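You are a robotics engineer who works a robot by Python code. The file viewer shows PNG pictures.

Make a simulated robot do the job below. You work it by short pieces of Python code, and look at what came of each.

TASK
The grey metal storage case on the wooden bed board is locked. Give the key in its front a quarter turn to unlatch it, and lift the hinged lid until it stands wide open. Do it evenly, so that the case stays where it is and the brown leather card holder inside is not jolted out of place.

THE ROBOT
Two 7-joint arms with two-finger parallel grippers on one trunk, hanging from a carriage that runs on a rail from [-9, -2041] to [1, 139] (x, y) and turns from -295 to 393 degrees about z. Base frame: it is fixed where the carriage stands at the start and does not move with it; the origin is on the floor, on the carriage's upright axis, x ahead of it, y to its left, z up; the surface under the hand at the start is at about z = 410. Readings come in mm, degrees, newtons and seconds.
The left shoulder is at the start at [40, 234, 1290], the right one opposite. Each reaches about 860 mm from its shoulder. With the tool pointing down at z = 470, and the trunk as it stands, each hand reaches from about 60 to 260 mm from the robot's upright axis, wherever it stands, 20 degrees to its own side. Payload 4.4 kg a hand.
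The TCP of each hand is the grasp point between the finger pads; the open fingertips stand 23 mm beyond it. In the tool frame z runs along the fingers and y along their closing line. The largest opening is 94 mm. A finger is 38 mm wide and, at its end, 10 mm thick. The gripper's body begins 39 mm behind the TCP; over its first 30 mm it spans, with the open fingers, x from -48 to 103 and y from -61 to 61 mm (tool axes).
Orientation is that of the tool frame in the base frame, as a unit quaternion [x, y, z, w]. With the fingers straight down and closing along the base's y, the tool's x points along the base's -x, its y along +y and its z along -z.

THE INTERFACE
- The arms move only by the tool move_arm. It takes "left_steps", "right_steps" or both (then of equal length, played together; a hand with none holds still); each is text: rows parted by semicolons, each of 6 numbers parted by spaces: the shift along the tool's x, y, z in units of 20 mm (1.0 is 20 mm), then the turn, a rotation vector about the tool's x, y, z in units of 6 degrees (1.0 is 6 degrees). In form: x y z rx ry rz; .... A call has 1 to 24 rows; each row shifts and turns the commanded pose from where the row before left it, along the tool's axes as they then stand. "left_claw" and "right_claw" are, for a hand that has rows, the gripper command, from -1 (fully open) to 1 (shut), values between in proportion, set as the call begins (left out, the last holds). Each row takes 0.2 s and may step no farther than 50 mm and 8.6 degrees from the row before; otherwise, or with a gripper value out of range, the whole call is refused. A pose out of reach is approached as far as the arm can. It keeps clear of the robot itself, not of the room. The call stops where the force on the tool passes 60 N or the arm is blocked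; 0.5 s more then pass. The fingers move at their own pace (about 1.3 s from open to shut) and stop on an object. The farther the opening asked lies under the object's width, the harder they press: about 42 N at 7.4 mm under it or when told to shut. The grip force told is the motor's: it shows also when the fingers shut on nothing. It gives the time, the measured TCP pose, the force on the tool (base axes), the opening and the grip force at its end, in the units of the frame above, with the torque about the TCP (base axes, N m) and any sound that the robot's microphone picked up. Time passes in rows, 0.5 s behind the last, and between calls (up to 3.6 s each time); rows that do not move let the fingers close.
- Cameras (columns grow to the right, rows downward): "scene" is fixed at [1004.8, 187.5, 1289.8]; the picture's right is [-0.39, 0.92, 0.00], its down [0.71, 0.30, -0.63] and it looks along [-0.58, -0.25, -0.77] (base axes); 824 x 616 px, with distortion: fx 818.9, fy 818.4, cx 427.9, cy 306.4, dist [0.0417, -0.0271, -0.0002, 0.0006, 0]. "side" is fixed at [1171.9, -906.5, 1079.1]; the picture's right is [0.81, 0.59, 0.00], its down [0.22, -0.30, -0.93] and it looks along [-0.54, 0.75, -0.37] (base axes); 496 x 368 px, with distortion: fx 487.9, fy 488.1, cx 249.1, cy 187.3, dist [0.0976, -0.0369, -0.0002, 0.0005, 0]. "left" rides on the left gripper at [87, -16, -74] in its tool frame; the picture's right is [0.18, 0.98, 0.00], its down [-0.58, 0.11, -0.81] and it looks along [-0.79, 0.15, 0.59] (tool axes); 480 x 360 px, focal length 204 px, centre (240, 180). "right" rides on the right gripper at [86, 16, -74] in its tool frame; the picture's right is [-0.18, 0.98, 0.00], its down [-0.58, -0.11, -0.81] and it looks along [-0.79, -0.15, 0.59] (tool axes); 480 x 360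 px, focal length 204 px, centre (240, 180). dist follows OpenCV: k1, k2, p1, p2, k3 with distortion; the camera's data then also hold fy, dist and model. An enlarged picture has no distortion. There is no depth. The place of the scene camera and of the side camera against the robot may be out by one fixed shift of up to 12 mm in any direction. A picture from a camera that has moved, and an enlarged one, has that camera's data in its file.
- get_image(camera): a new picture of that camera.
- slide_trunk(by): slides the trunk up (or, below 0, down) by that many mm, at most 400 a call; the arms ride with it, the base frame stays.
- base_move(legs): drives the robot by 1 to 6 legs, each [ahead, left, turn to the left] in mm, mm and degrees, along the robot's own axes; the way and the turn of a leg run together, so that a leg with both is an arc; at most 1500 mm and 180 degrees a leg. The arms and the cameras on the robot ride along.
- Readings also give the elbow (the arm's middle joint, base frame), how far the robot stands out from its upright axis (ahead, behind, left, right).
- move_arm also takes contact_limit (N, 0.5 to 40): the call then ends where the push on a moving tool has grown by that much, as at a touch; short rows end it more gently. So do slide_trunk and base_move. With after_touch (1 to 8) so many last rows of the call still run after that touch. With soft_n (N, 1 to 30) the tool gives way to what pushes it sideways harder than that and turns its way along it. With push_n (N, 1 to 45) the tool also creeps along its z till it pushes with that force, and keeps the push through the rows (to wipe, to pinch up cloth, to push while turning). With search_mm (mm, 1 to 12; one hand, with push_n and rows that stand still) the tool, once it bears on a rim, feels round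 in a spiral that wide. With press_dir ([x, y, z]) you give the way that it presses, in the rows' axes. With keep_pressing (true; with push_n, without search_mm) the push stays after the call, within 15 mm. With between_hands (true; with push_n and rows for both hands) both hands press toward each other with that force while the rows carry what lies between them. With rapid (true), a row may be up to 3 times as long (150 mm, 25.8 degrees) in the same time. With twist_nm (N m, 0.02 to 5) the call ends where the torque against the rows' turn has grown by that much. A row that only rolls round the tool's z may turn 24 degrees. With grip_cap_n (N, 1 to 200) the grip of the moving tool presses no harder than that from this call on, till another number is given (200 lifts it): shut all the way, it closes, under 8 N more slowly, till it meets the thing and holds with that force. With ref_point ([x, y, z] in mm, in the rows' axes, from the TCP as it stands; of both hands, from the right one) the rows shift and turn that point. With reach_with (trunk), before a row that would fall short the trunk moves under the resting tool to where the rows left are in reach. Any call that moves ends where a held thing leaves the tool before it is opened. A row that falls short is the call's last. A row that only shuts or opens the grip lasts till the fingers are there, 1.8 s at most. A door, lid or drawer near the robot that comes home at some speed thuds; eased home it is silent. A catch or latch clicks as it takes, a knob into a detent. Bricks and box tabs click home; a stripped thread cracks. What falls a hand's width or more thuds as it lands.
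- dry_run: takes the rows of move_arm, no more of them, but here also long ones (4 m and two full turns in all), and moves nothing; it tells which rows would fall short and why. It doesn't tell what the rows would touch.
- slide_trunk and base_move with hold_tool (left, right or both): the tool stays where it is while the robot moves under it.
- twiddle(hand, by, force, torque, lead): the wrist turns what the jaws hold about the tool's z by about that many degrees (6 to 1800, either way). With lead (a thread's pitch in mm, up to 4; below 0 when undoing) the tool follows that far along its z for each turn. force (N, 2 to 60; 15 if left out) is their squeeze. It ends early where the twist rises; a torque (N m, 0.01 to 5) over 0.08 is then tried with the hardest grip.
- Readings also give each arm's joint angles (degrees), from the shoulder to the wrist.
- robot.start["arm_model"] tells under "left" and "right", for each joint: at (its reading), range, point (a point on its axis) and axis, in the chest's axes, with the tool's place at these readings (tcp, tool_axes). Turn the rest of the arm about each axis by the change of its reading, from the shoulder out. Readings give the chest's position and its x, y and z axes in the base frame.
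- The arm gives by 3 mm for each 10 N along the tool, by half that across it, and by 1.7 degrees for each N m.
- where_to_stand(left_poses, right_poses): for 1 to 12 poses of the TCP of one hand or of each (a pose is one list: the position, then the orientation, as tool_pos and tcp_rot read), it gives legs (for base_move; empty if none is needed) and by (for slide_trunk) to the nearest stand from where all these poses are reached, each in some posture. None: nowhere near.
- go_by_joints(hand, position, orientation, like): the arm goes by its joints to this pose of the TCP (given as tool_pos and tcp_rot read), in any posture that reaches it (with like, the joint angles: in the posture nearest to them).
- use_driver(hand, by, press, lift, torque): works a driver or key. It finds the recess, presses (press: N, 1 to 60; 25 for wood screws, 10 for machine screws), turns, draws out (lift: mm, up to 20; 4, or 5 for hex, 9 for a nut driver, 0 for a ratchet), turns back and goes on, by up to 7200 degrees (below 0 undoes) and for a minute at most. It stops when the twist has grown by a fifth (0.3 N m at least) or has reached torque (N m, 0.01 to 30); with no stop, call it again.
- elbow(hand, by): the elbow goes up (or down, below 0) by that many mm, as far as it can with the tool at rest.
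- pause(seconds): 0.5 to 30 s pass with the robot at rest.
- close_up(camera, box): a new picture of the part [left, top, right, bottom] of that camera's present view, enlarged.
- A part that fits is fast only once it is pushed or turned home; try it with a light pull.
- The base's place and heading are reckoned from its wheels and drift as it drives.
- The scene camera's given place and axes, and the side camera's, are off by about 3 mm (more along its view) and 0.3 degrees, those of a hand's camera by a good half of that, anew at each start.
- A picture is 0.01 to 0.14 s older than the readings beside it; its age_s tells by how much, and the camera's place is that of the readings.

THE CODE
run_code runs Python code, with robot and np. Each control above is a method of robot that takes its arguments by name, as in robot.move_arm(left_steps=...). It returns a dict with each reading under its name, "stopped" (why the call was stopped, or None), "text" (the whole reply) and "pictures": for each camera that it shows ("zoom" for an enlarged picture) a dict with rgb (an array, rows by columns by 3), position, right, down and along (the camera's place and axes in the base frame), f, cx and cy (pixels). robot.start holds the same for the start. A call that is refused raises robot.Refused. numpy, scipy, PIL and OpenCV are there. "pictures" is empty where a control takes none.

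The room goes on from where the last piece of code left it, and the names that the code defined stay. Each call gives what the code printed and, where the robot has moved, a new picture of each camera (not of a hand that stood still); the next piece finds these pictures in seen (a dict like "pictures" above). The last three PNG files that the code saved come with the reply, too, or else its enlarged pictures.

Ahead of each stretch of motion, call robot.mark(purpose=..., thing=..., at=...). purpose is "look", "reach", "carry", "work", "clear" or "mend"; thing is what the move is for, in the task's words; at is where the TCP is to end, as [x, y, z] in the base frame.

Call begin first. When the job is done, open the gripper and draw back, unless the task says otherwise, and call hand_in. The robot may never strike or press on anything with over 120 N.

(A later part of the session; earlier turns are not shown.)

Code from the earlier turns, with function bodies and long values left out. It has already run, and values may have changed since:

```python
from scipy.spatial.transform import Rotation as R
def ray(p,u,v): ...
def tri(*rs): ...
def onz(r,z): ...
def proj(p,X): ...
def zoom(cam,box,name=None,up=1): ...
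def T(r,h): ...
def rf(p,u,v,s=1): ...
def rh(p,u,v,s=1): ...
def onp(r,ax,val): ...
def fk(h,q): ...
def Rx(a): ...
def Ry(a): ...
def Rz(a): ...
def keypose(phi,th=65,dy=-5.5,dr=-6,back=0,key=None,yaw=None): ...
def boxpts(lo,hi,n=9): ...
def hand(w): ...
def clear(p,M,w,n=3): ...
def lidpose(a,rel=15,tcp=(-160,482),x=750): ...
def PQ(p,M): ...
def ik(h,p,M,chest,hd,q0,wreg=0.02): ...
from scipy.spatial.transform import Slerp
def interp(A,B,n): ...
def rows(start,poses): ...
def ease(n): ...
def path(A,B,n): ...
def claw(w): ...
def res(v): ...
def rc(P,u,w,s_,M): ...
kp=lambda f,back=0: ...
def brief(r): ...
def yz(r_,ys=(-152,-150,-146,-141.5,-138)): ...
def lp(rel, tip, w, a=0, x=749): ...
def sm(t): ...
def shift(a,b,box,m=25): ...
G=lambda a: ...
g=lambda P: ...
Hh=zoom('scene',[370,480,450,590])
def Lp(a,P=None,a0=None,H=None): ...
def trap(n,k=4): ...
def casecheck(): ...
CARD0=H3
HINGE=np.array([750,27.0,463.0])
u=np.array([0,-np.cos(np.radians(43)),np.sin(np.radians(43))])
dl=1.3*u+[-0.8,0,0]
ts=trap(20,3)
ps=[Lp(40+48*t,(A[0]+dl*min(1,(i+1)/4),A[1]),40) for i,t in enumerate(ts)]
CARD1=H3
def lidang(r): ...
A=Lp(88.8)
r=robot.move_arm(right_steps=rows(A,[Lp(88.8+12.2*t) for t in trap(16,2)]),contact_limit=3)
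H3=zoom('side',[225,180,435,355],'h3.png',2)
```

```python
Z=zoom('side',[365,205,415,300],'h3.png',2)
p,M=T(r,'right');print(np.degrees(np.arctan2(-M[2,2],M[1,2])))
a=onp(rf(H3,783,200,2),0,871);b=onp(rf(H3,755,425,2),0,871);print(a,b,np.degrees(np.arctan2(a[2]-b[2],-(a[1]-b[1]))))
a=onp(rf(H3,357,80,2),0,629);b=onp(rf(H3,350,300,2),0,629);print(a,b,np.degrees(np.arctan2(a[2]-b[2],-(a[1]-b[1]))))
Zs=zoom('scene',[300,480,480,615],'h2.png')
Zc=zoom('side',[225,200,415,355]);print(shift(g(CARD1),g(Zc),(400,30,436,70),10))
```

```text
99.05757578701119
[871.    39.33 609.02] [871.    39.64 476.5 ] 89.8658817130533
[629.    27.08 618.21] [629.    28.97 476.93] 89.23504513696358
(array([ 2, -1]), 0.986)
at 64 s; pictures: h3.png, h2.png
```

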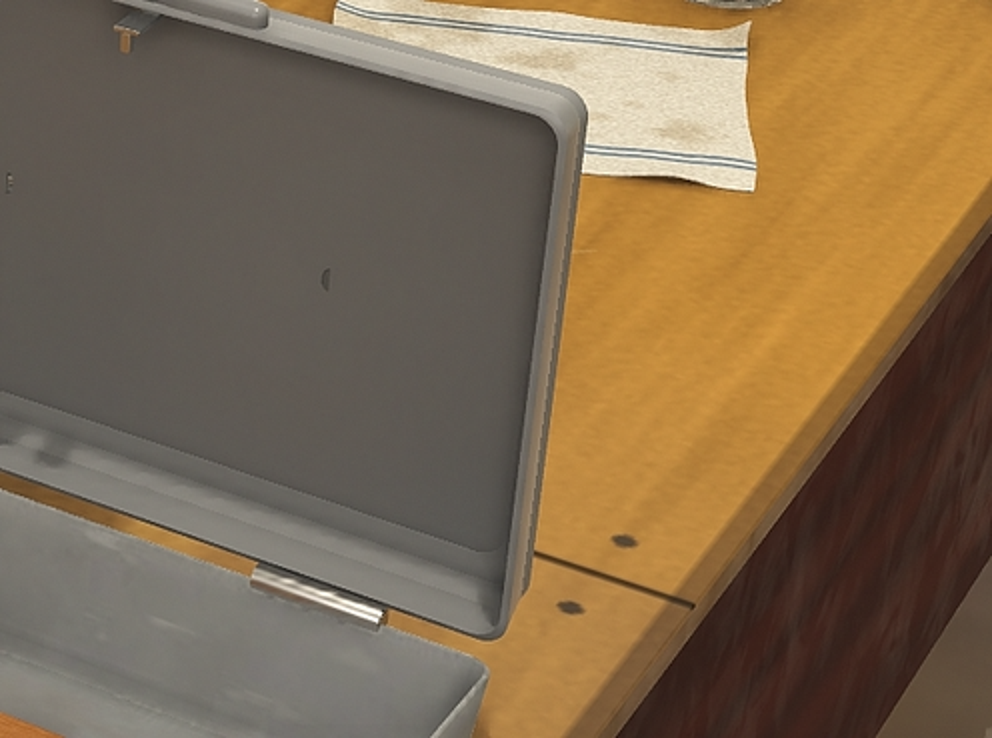

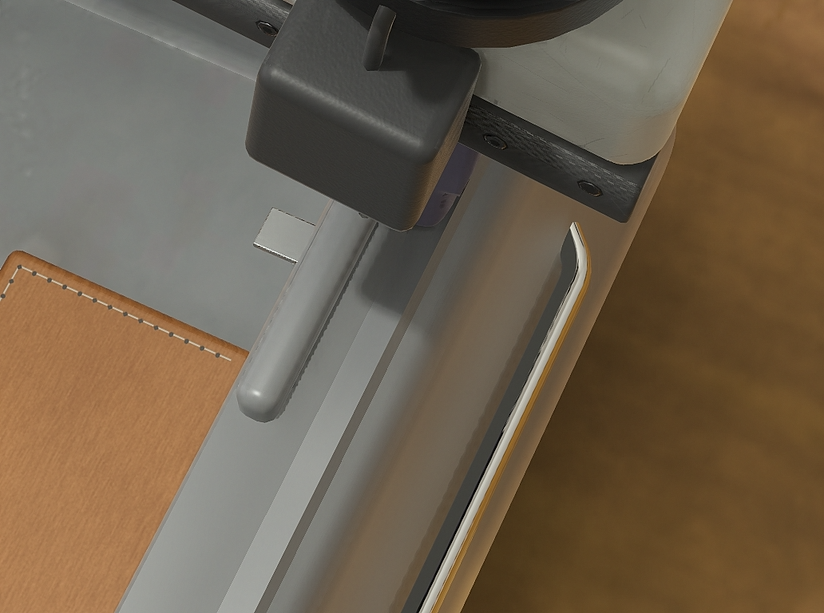

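```python
A=T(r,'right');LIP=A[0]+A[1]@[0,0,19.5];A0=89.5;print(LIP,np.linalg.norm((LIP-HINGE)[1:]))
def Cg(a,k=1):
    Q=Rx(6*k);return Lp(a,(LIP+Q@(A[0]-LIP)+[0,0,0.4*k],Q@A[1]),A0)
ps=[A,A]+[Cg(A0+12.5*t,min(1,(i+1)/8)) for i,t in enumerate(trap(16,2))]
r=robot.move_arm(right_steps=rows(A,ps),right_claw=claw(13.5),contact_limit=2);brief(r)
def cageang(r):
    p,M=T(r,'right');v=p+M@[0,0,19.5]-HINGE;v0=LIP-HINGE
    return A0+np.degrees(np.arctan2(v[1],v[2])-np.arctan2(v0[1],v0[2])),np.linalg.norm(v[1:])
print(cageang(r))
casecheck()
H3=zoom('side',[225,180,435,355],'h3.png',2)
H1=zoom('right',[200,100,280,190],'h1.png',2)
```

```text
[720.42  32.23 637.84] 174.92215859140714
stop stopped in row 1 (right hand): the force on the tool changed by as much as was asked; the commanded pose now lies on the row's line, as far along as the tool got | t 65.5 p [721.   34.8 657.1] rot [-30.82  17.17 -90.07] F [-0.2, 0.9, -0.5] T [-0.01, 0.02, 0.03] w 13.7 g 0.4 q [-53.3, 109.5, 31.8, 83.3, 102.8, -77.9, 74.2]
    right joints allow a turn about the tool's z of: [100.0, -240.0]
    stopped in row 1 (right hand): the force on the tool changed by as much as was asked; the commanded pose now lies on the row's line, as far along as the tool got
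(np.float64(89.32359936961902), np.float64(174.91304363184562))
base corners (array([-1, -1]), 0.965) (array([0, 0]), 0.837) (array([ 1, -2]), 0.959)
at 65 s; pictures: scene, right, side, h3.png, h1.png
```

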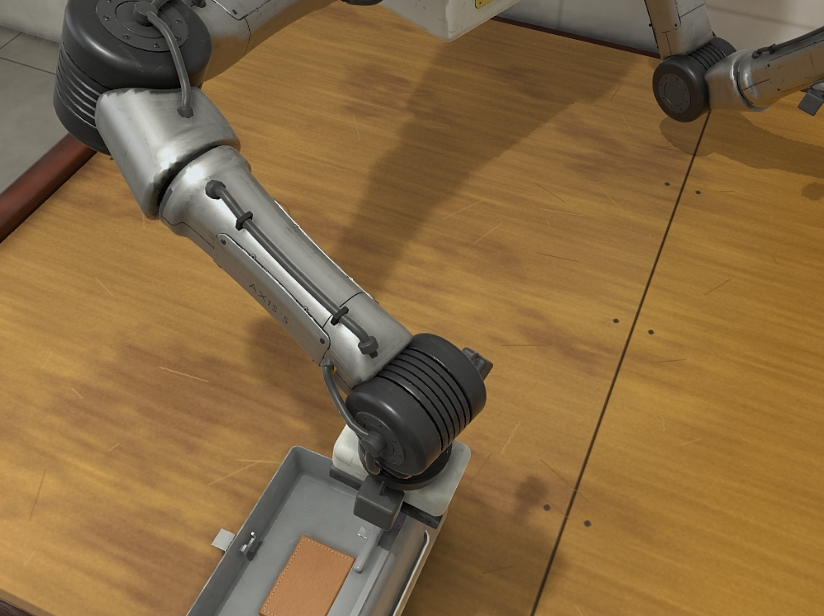

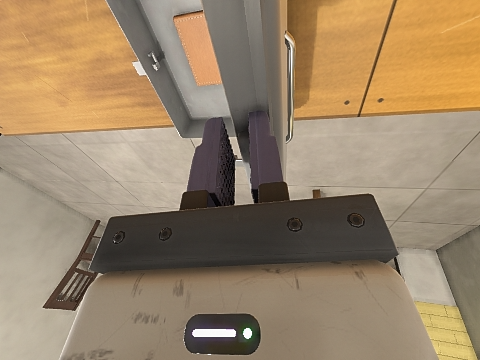

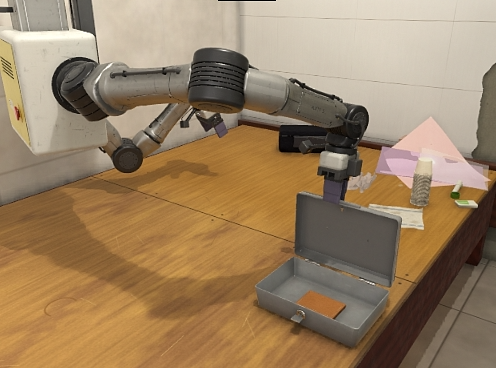

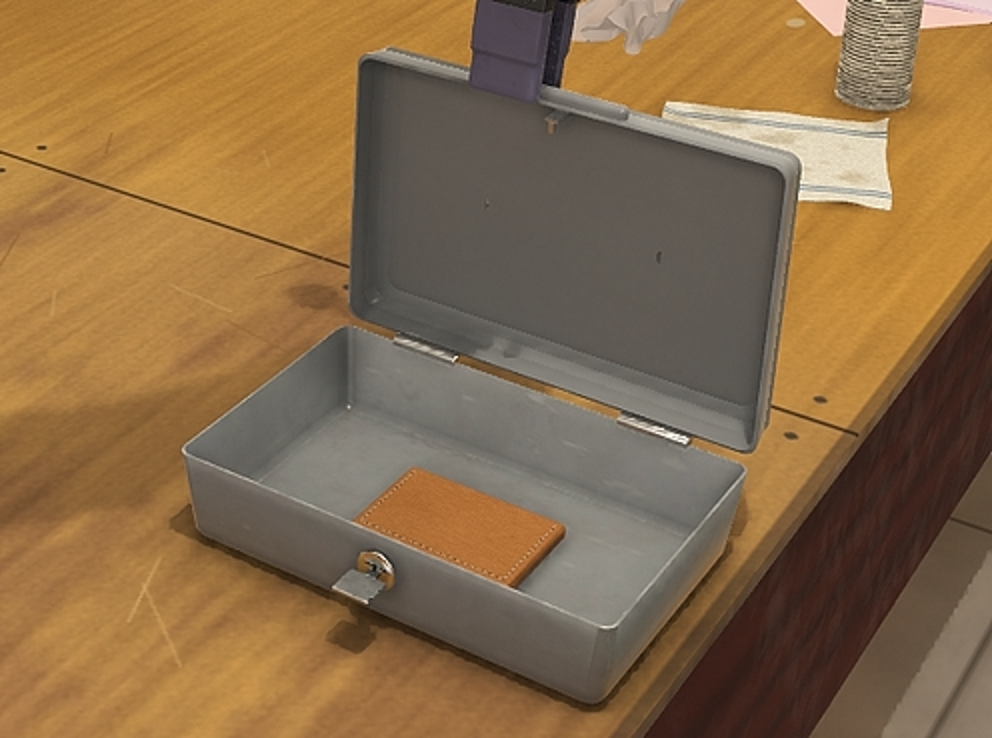

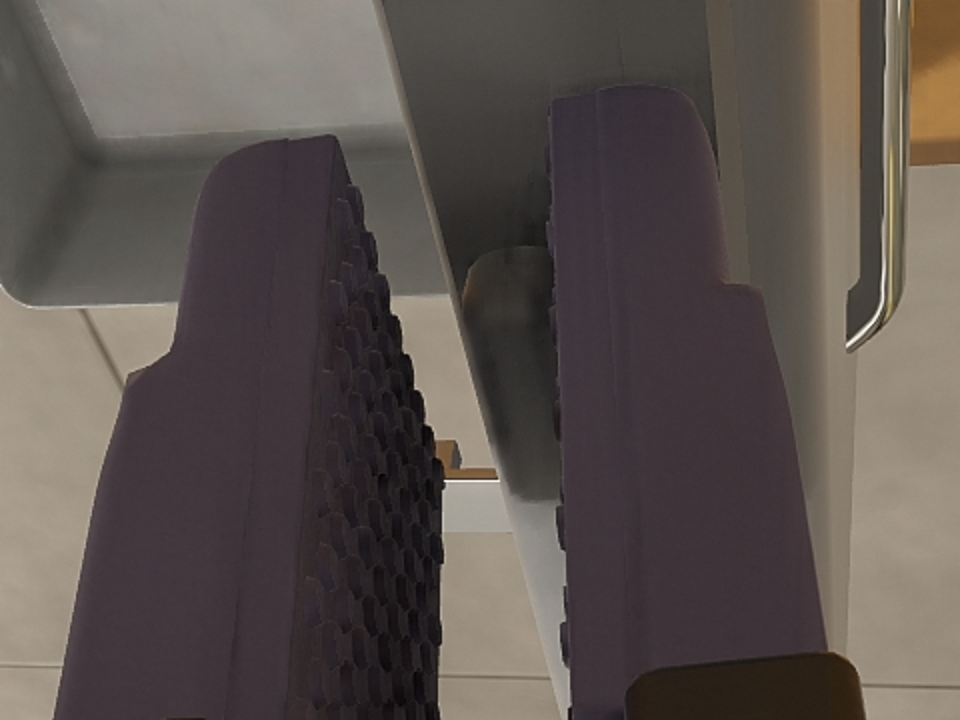

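```python
A=T(r,'right');B=(A[0]+[0,0,1.3],A[1])
def tipinfo(P,w):
    v=P[0]+P[1]@[0,w/2,22.7]-HINGE;return round(90+np.degrees(np.arctan2(v[1],v[2])),1),round(np.linalg.norm(v[1:]),1)
print(tipinfo(A,13.7),[tipinfo(B,w) for w in(13.7,30,50,66)])
ps=[B,B,B,B,B]+[Lp(13*t,B,0) for t in trap(11,2)]
print(tipinfo(ps[-1],66))
robot.mark(purpose='work',thing='hinged lid of the storage case',at=[float(v) for v in ps[-1][0]])
r=robot.move_arm(right_steps=rows(A,ps),right_claw=claw(66));brief(r)
print(tipinfo(T(r,'right'),r['right_width']))
casecheck()
H3=zoom('side',[225,180,435,355],'h3.png',2)
H1=zoom('right',[160,70,340,205],'h1.png',2)
```

```text
(np.float64(93.7), np.float64(170.9)) [(np.float64(93.6), np.float64(172.2)), (np.float64(96.4), np.float64(171.7)), (np.float64(99.7), np.float64(171.5)), (np.float64(102.4), np.float64(171.7))]
(np.float64(115.3), np.float64(171.8))
stop None | t 69.0 p [722.8  79.  651. ] rot [-40.87   7.27 -92.71] F [0.1, -0.1, 0.1] T [0.0, -0.03, 0.03] w 65.6 g 0.0 q [-62.2, 126.8, 25.8, 69.7, 115.7, -80.8, 70.0]
    right joints allow a turn about the tool's z of: [110.0, -240.0]
(np.float64(115.5), np.float64(171.4))
base corners (array([-1, -1]), 0.965) (array([0, 0]), 0.826) (array([ 1, -2]), 0.962)
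at 69 s; pictures: scene, right, side, h3.png, h1.png
```

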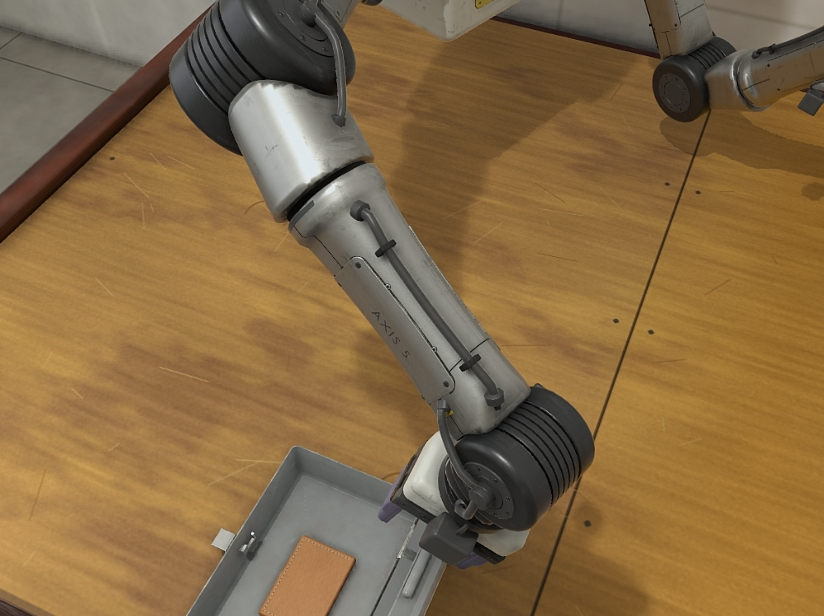

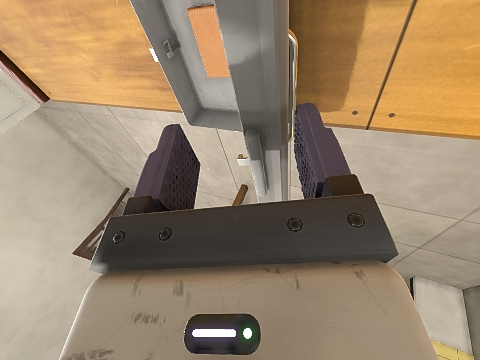

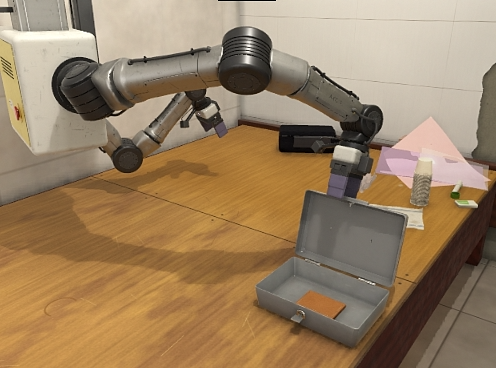

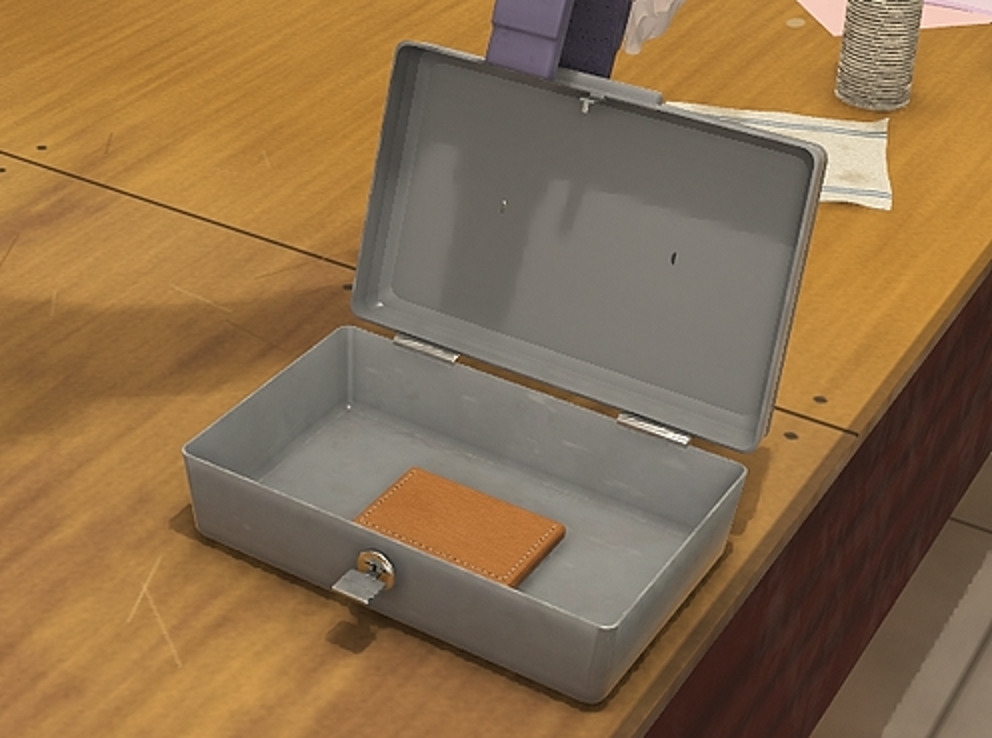

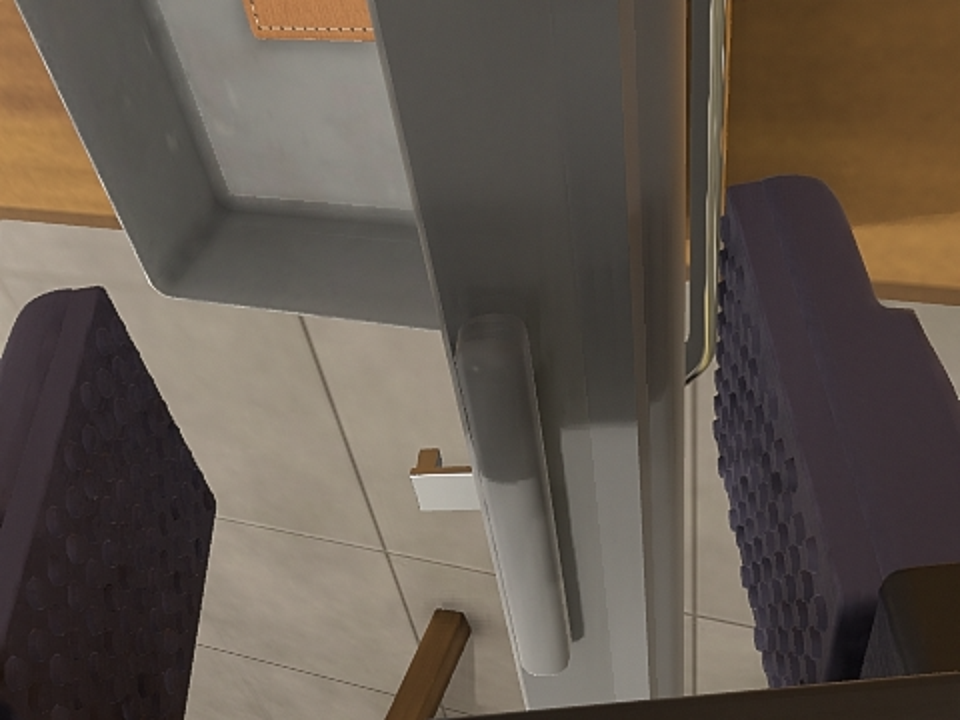

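```python
A=T(r,'right');E=np.array([620,-10,770.]);ME=R.from_quat([0,1,0,0]).as_matrix()
sl=Slerp([0,1],R.from_matrix([A[1],ME]));c=A[0]+[0,5,95]
ps=[((1-t)**2*A[0]+2*t*(1-t)*c+t*t*E,sl(min(t,1)).as_matrix()) for t in ease(12)]
d=robot.dry_run(right_steps=rows(A,ps))['text'];print(d)
CARD2=H3
if d.startswith('every'):
    robot.mark(purpose='clear',thing='hinged lid of the storage case',at=[float(v) for v in E])
    r=robot.move_arm(right_steps=rows(A,ps),right_claw=-1,grip_cap_n=200);brief(r)
casecheck()
H3=zoom('side',[225,180,435,355],'h3.png',2)
print('lid',shift(g(CARD2),g(H3),(385,60,425,100),10),'card',shift(g(CARD0),g(zoom('side',[225,200,415,355])),(190,210,315,285),10))
H2=zoom('scene',[170,420,470,615],'h2.png')
Z=zoom('side',[280,300,320,330],'h1.png',2)
a=onp(rf(H3,813,175,2),0,876);b=onp(rf(H3,762,425,2),0,876);print('lid angle',np.degrees(np.arctan2(a[2]-b[2],-(a[1]-b[1]))))
```

```text
every row is in reach
stop None | t 71.8 p [619.1 -10.4 769.6] rot [-23.31  23.64 -87.13] F [0.1, -0.5, -1.3] T [0.03, 0.0, 0.03] w 94.0 g 0.0 q [-4.6, 87.2, 18.4, 112.4, 92.5, -103.8, 90.6]
    right joints allow a turn about the tool's z of: [80.0, -260.0]
base corners (array([-1, -1]), 0.965) (array([0, 0]), 0.826) (array([ 1, -2]), 0.956)
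lid (array([0, 0]), 1.0) card (array([0, 0]), 0.123)
lid angle 103.49082725014188
at 72 s; pictures: scene, right, side, h3.png, h2.png, h1.png
```

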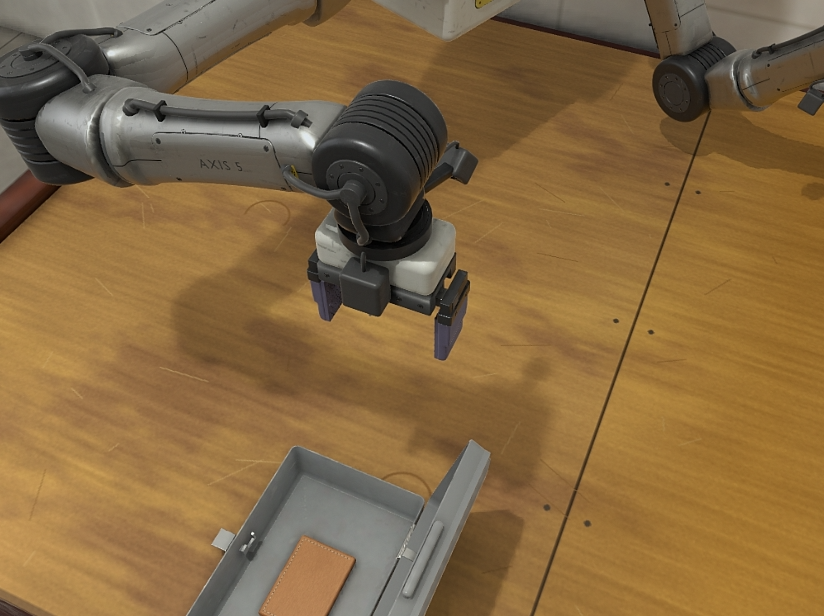

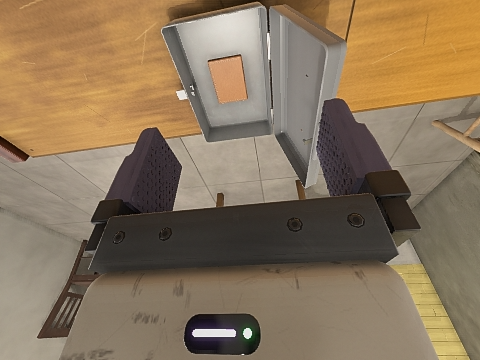

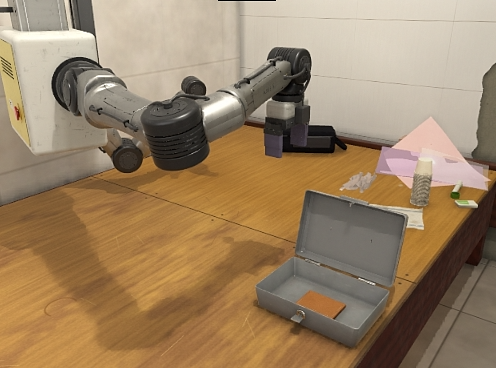

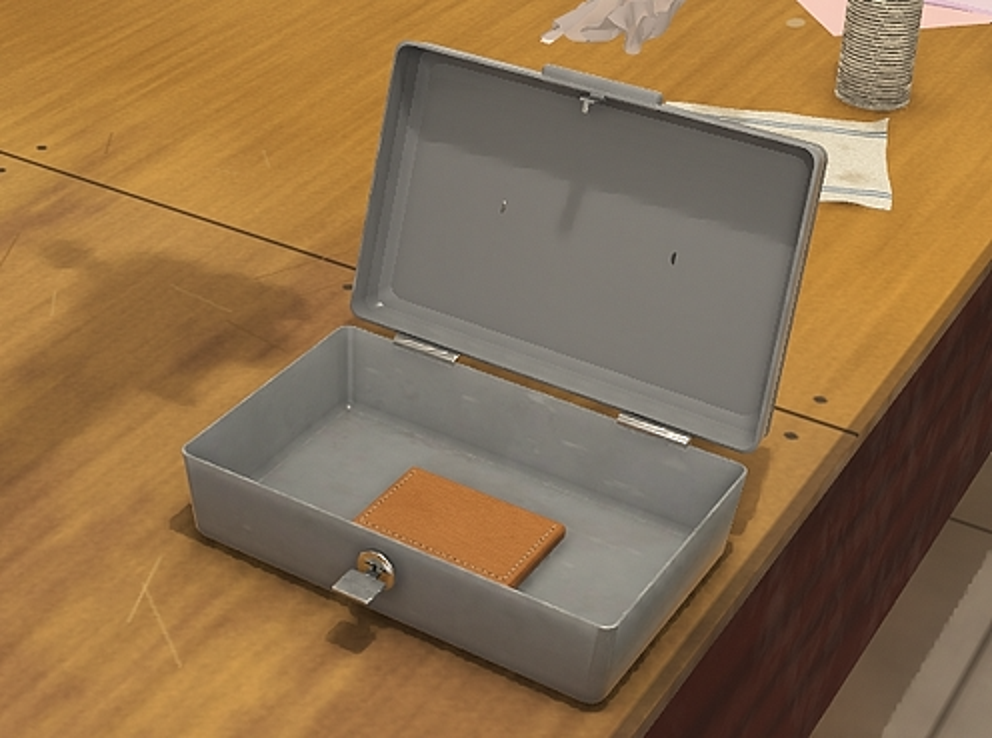

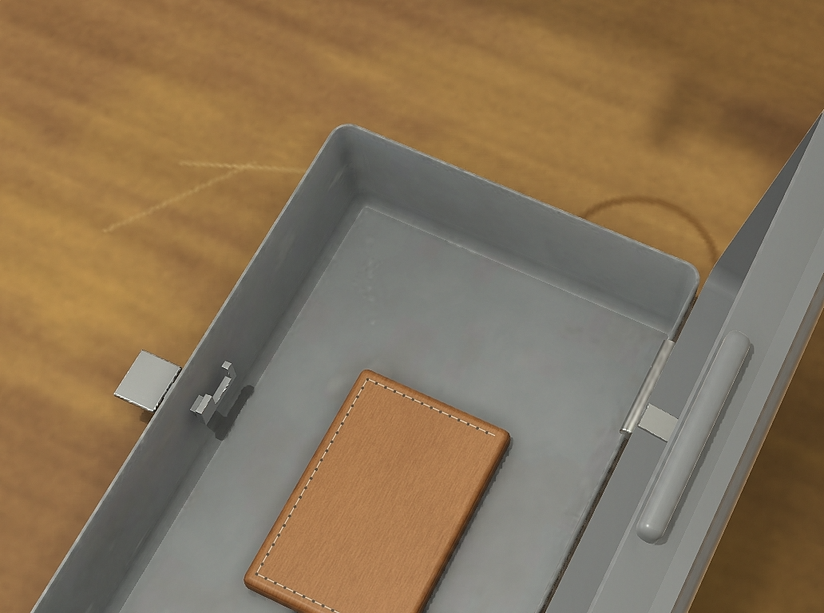

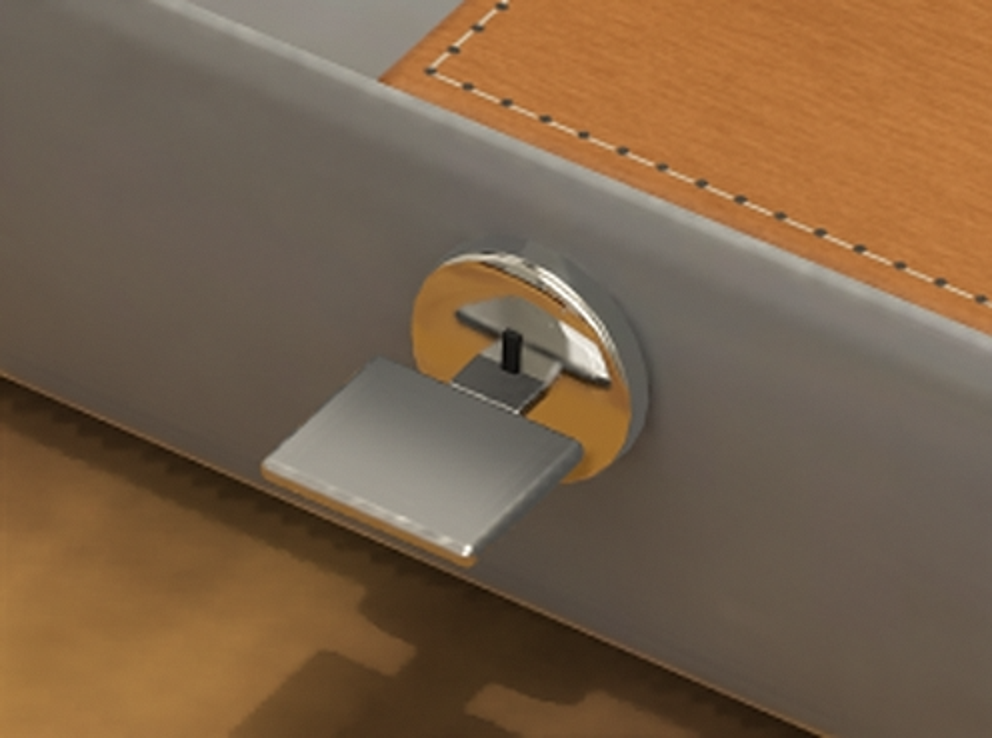

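Request:
hand_in()

```text
Handed in.
```

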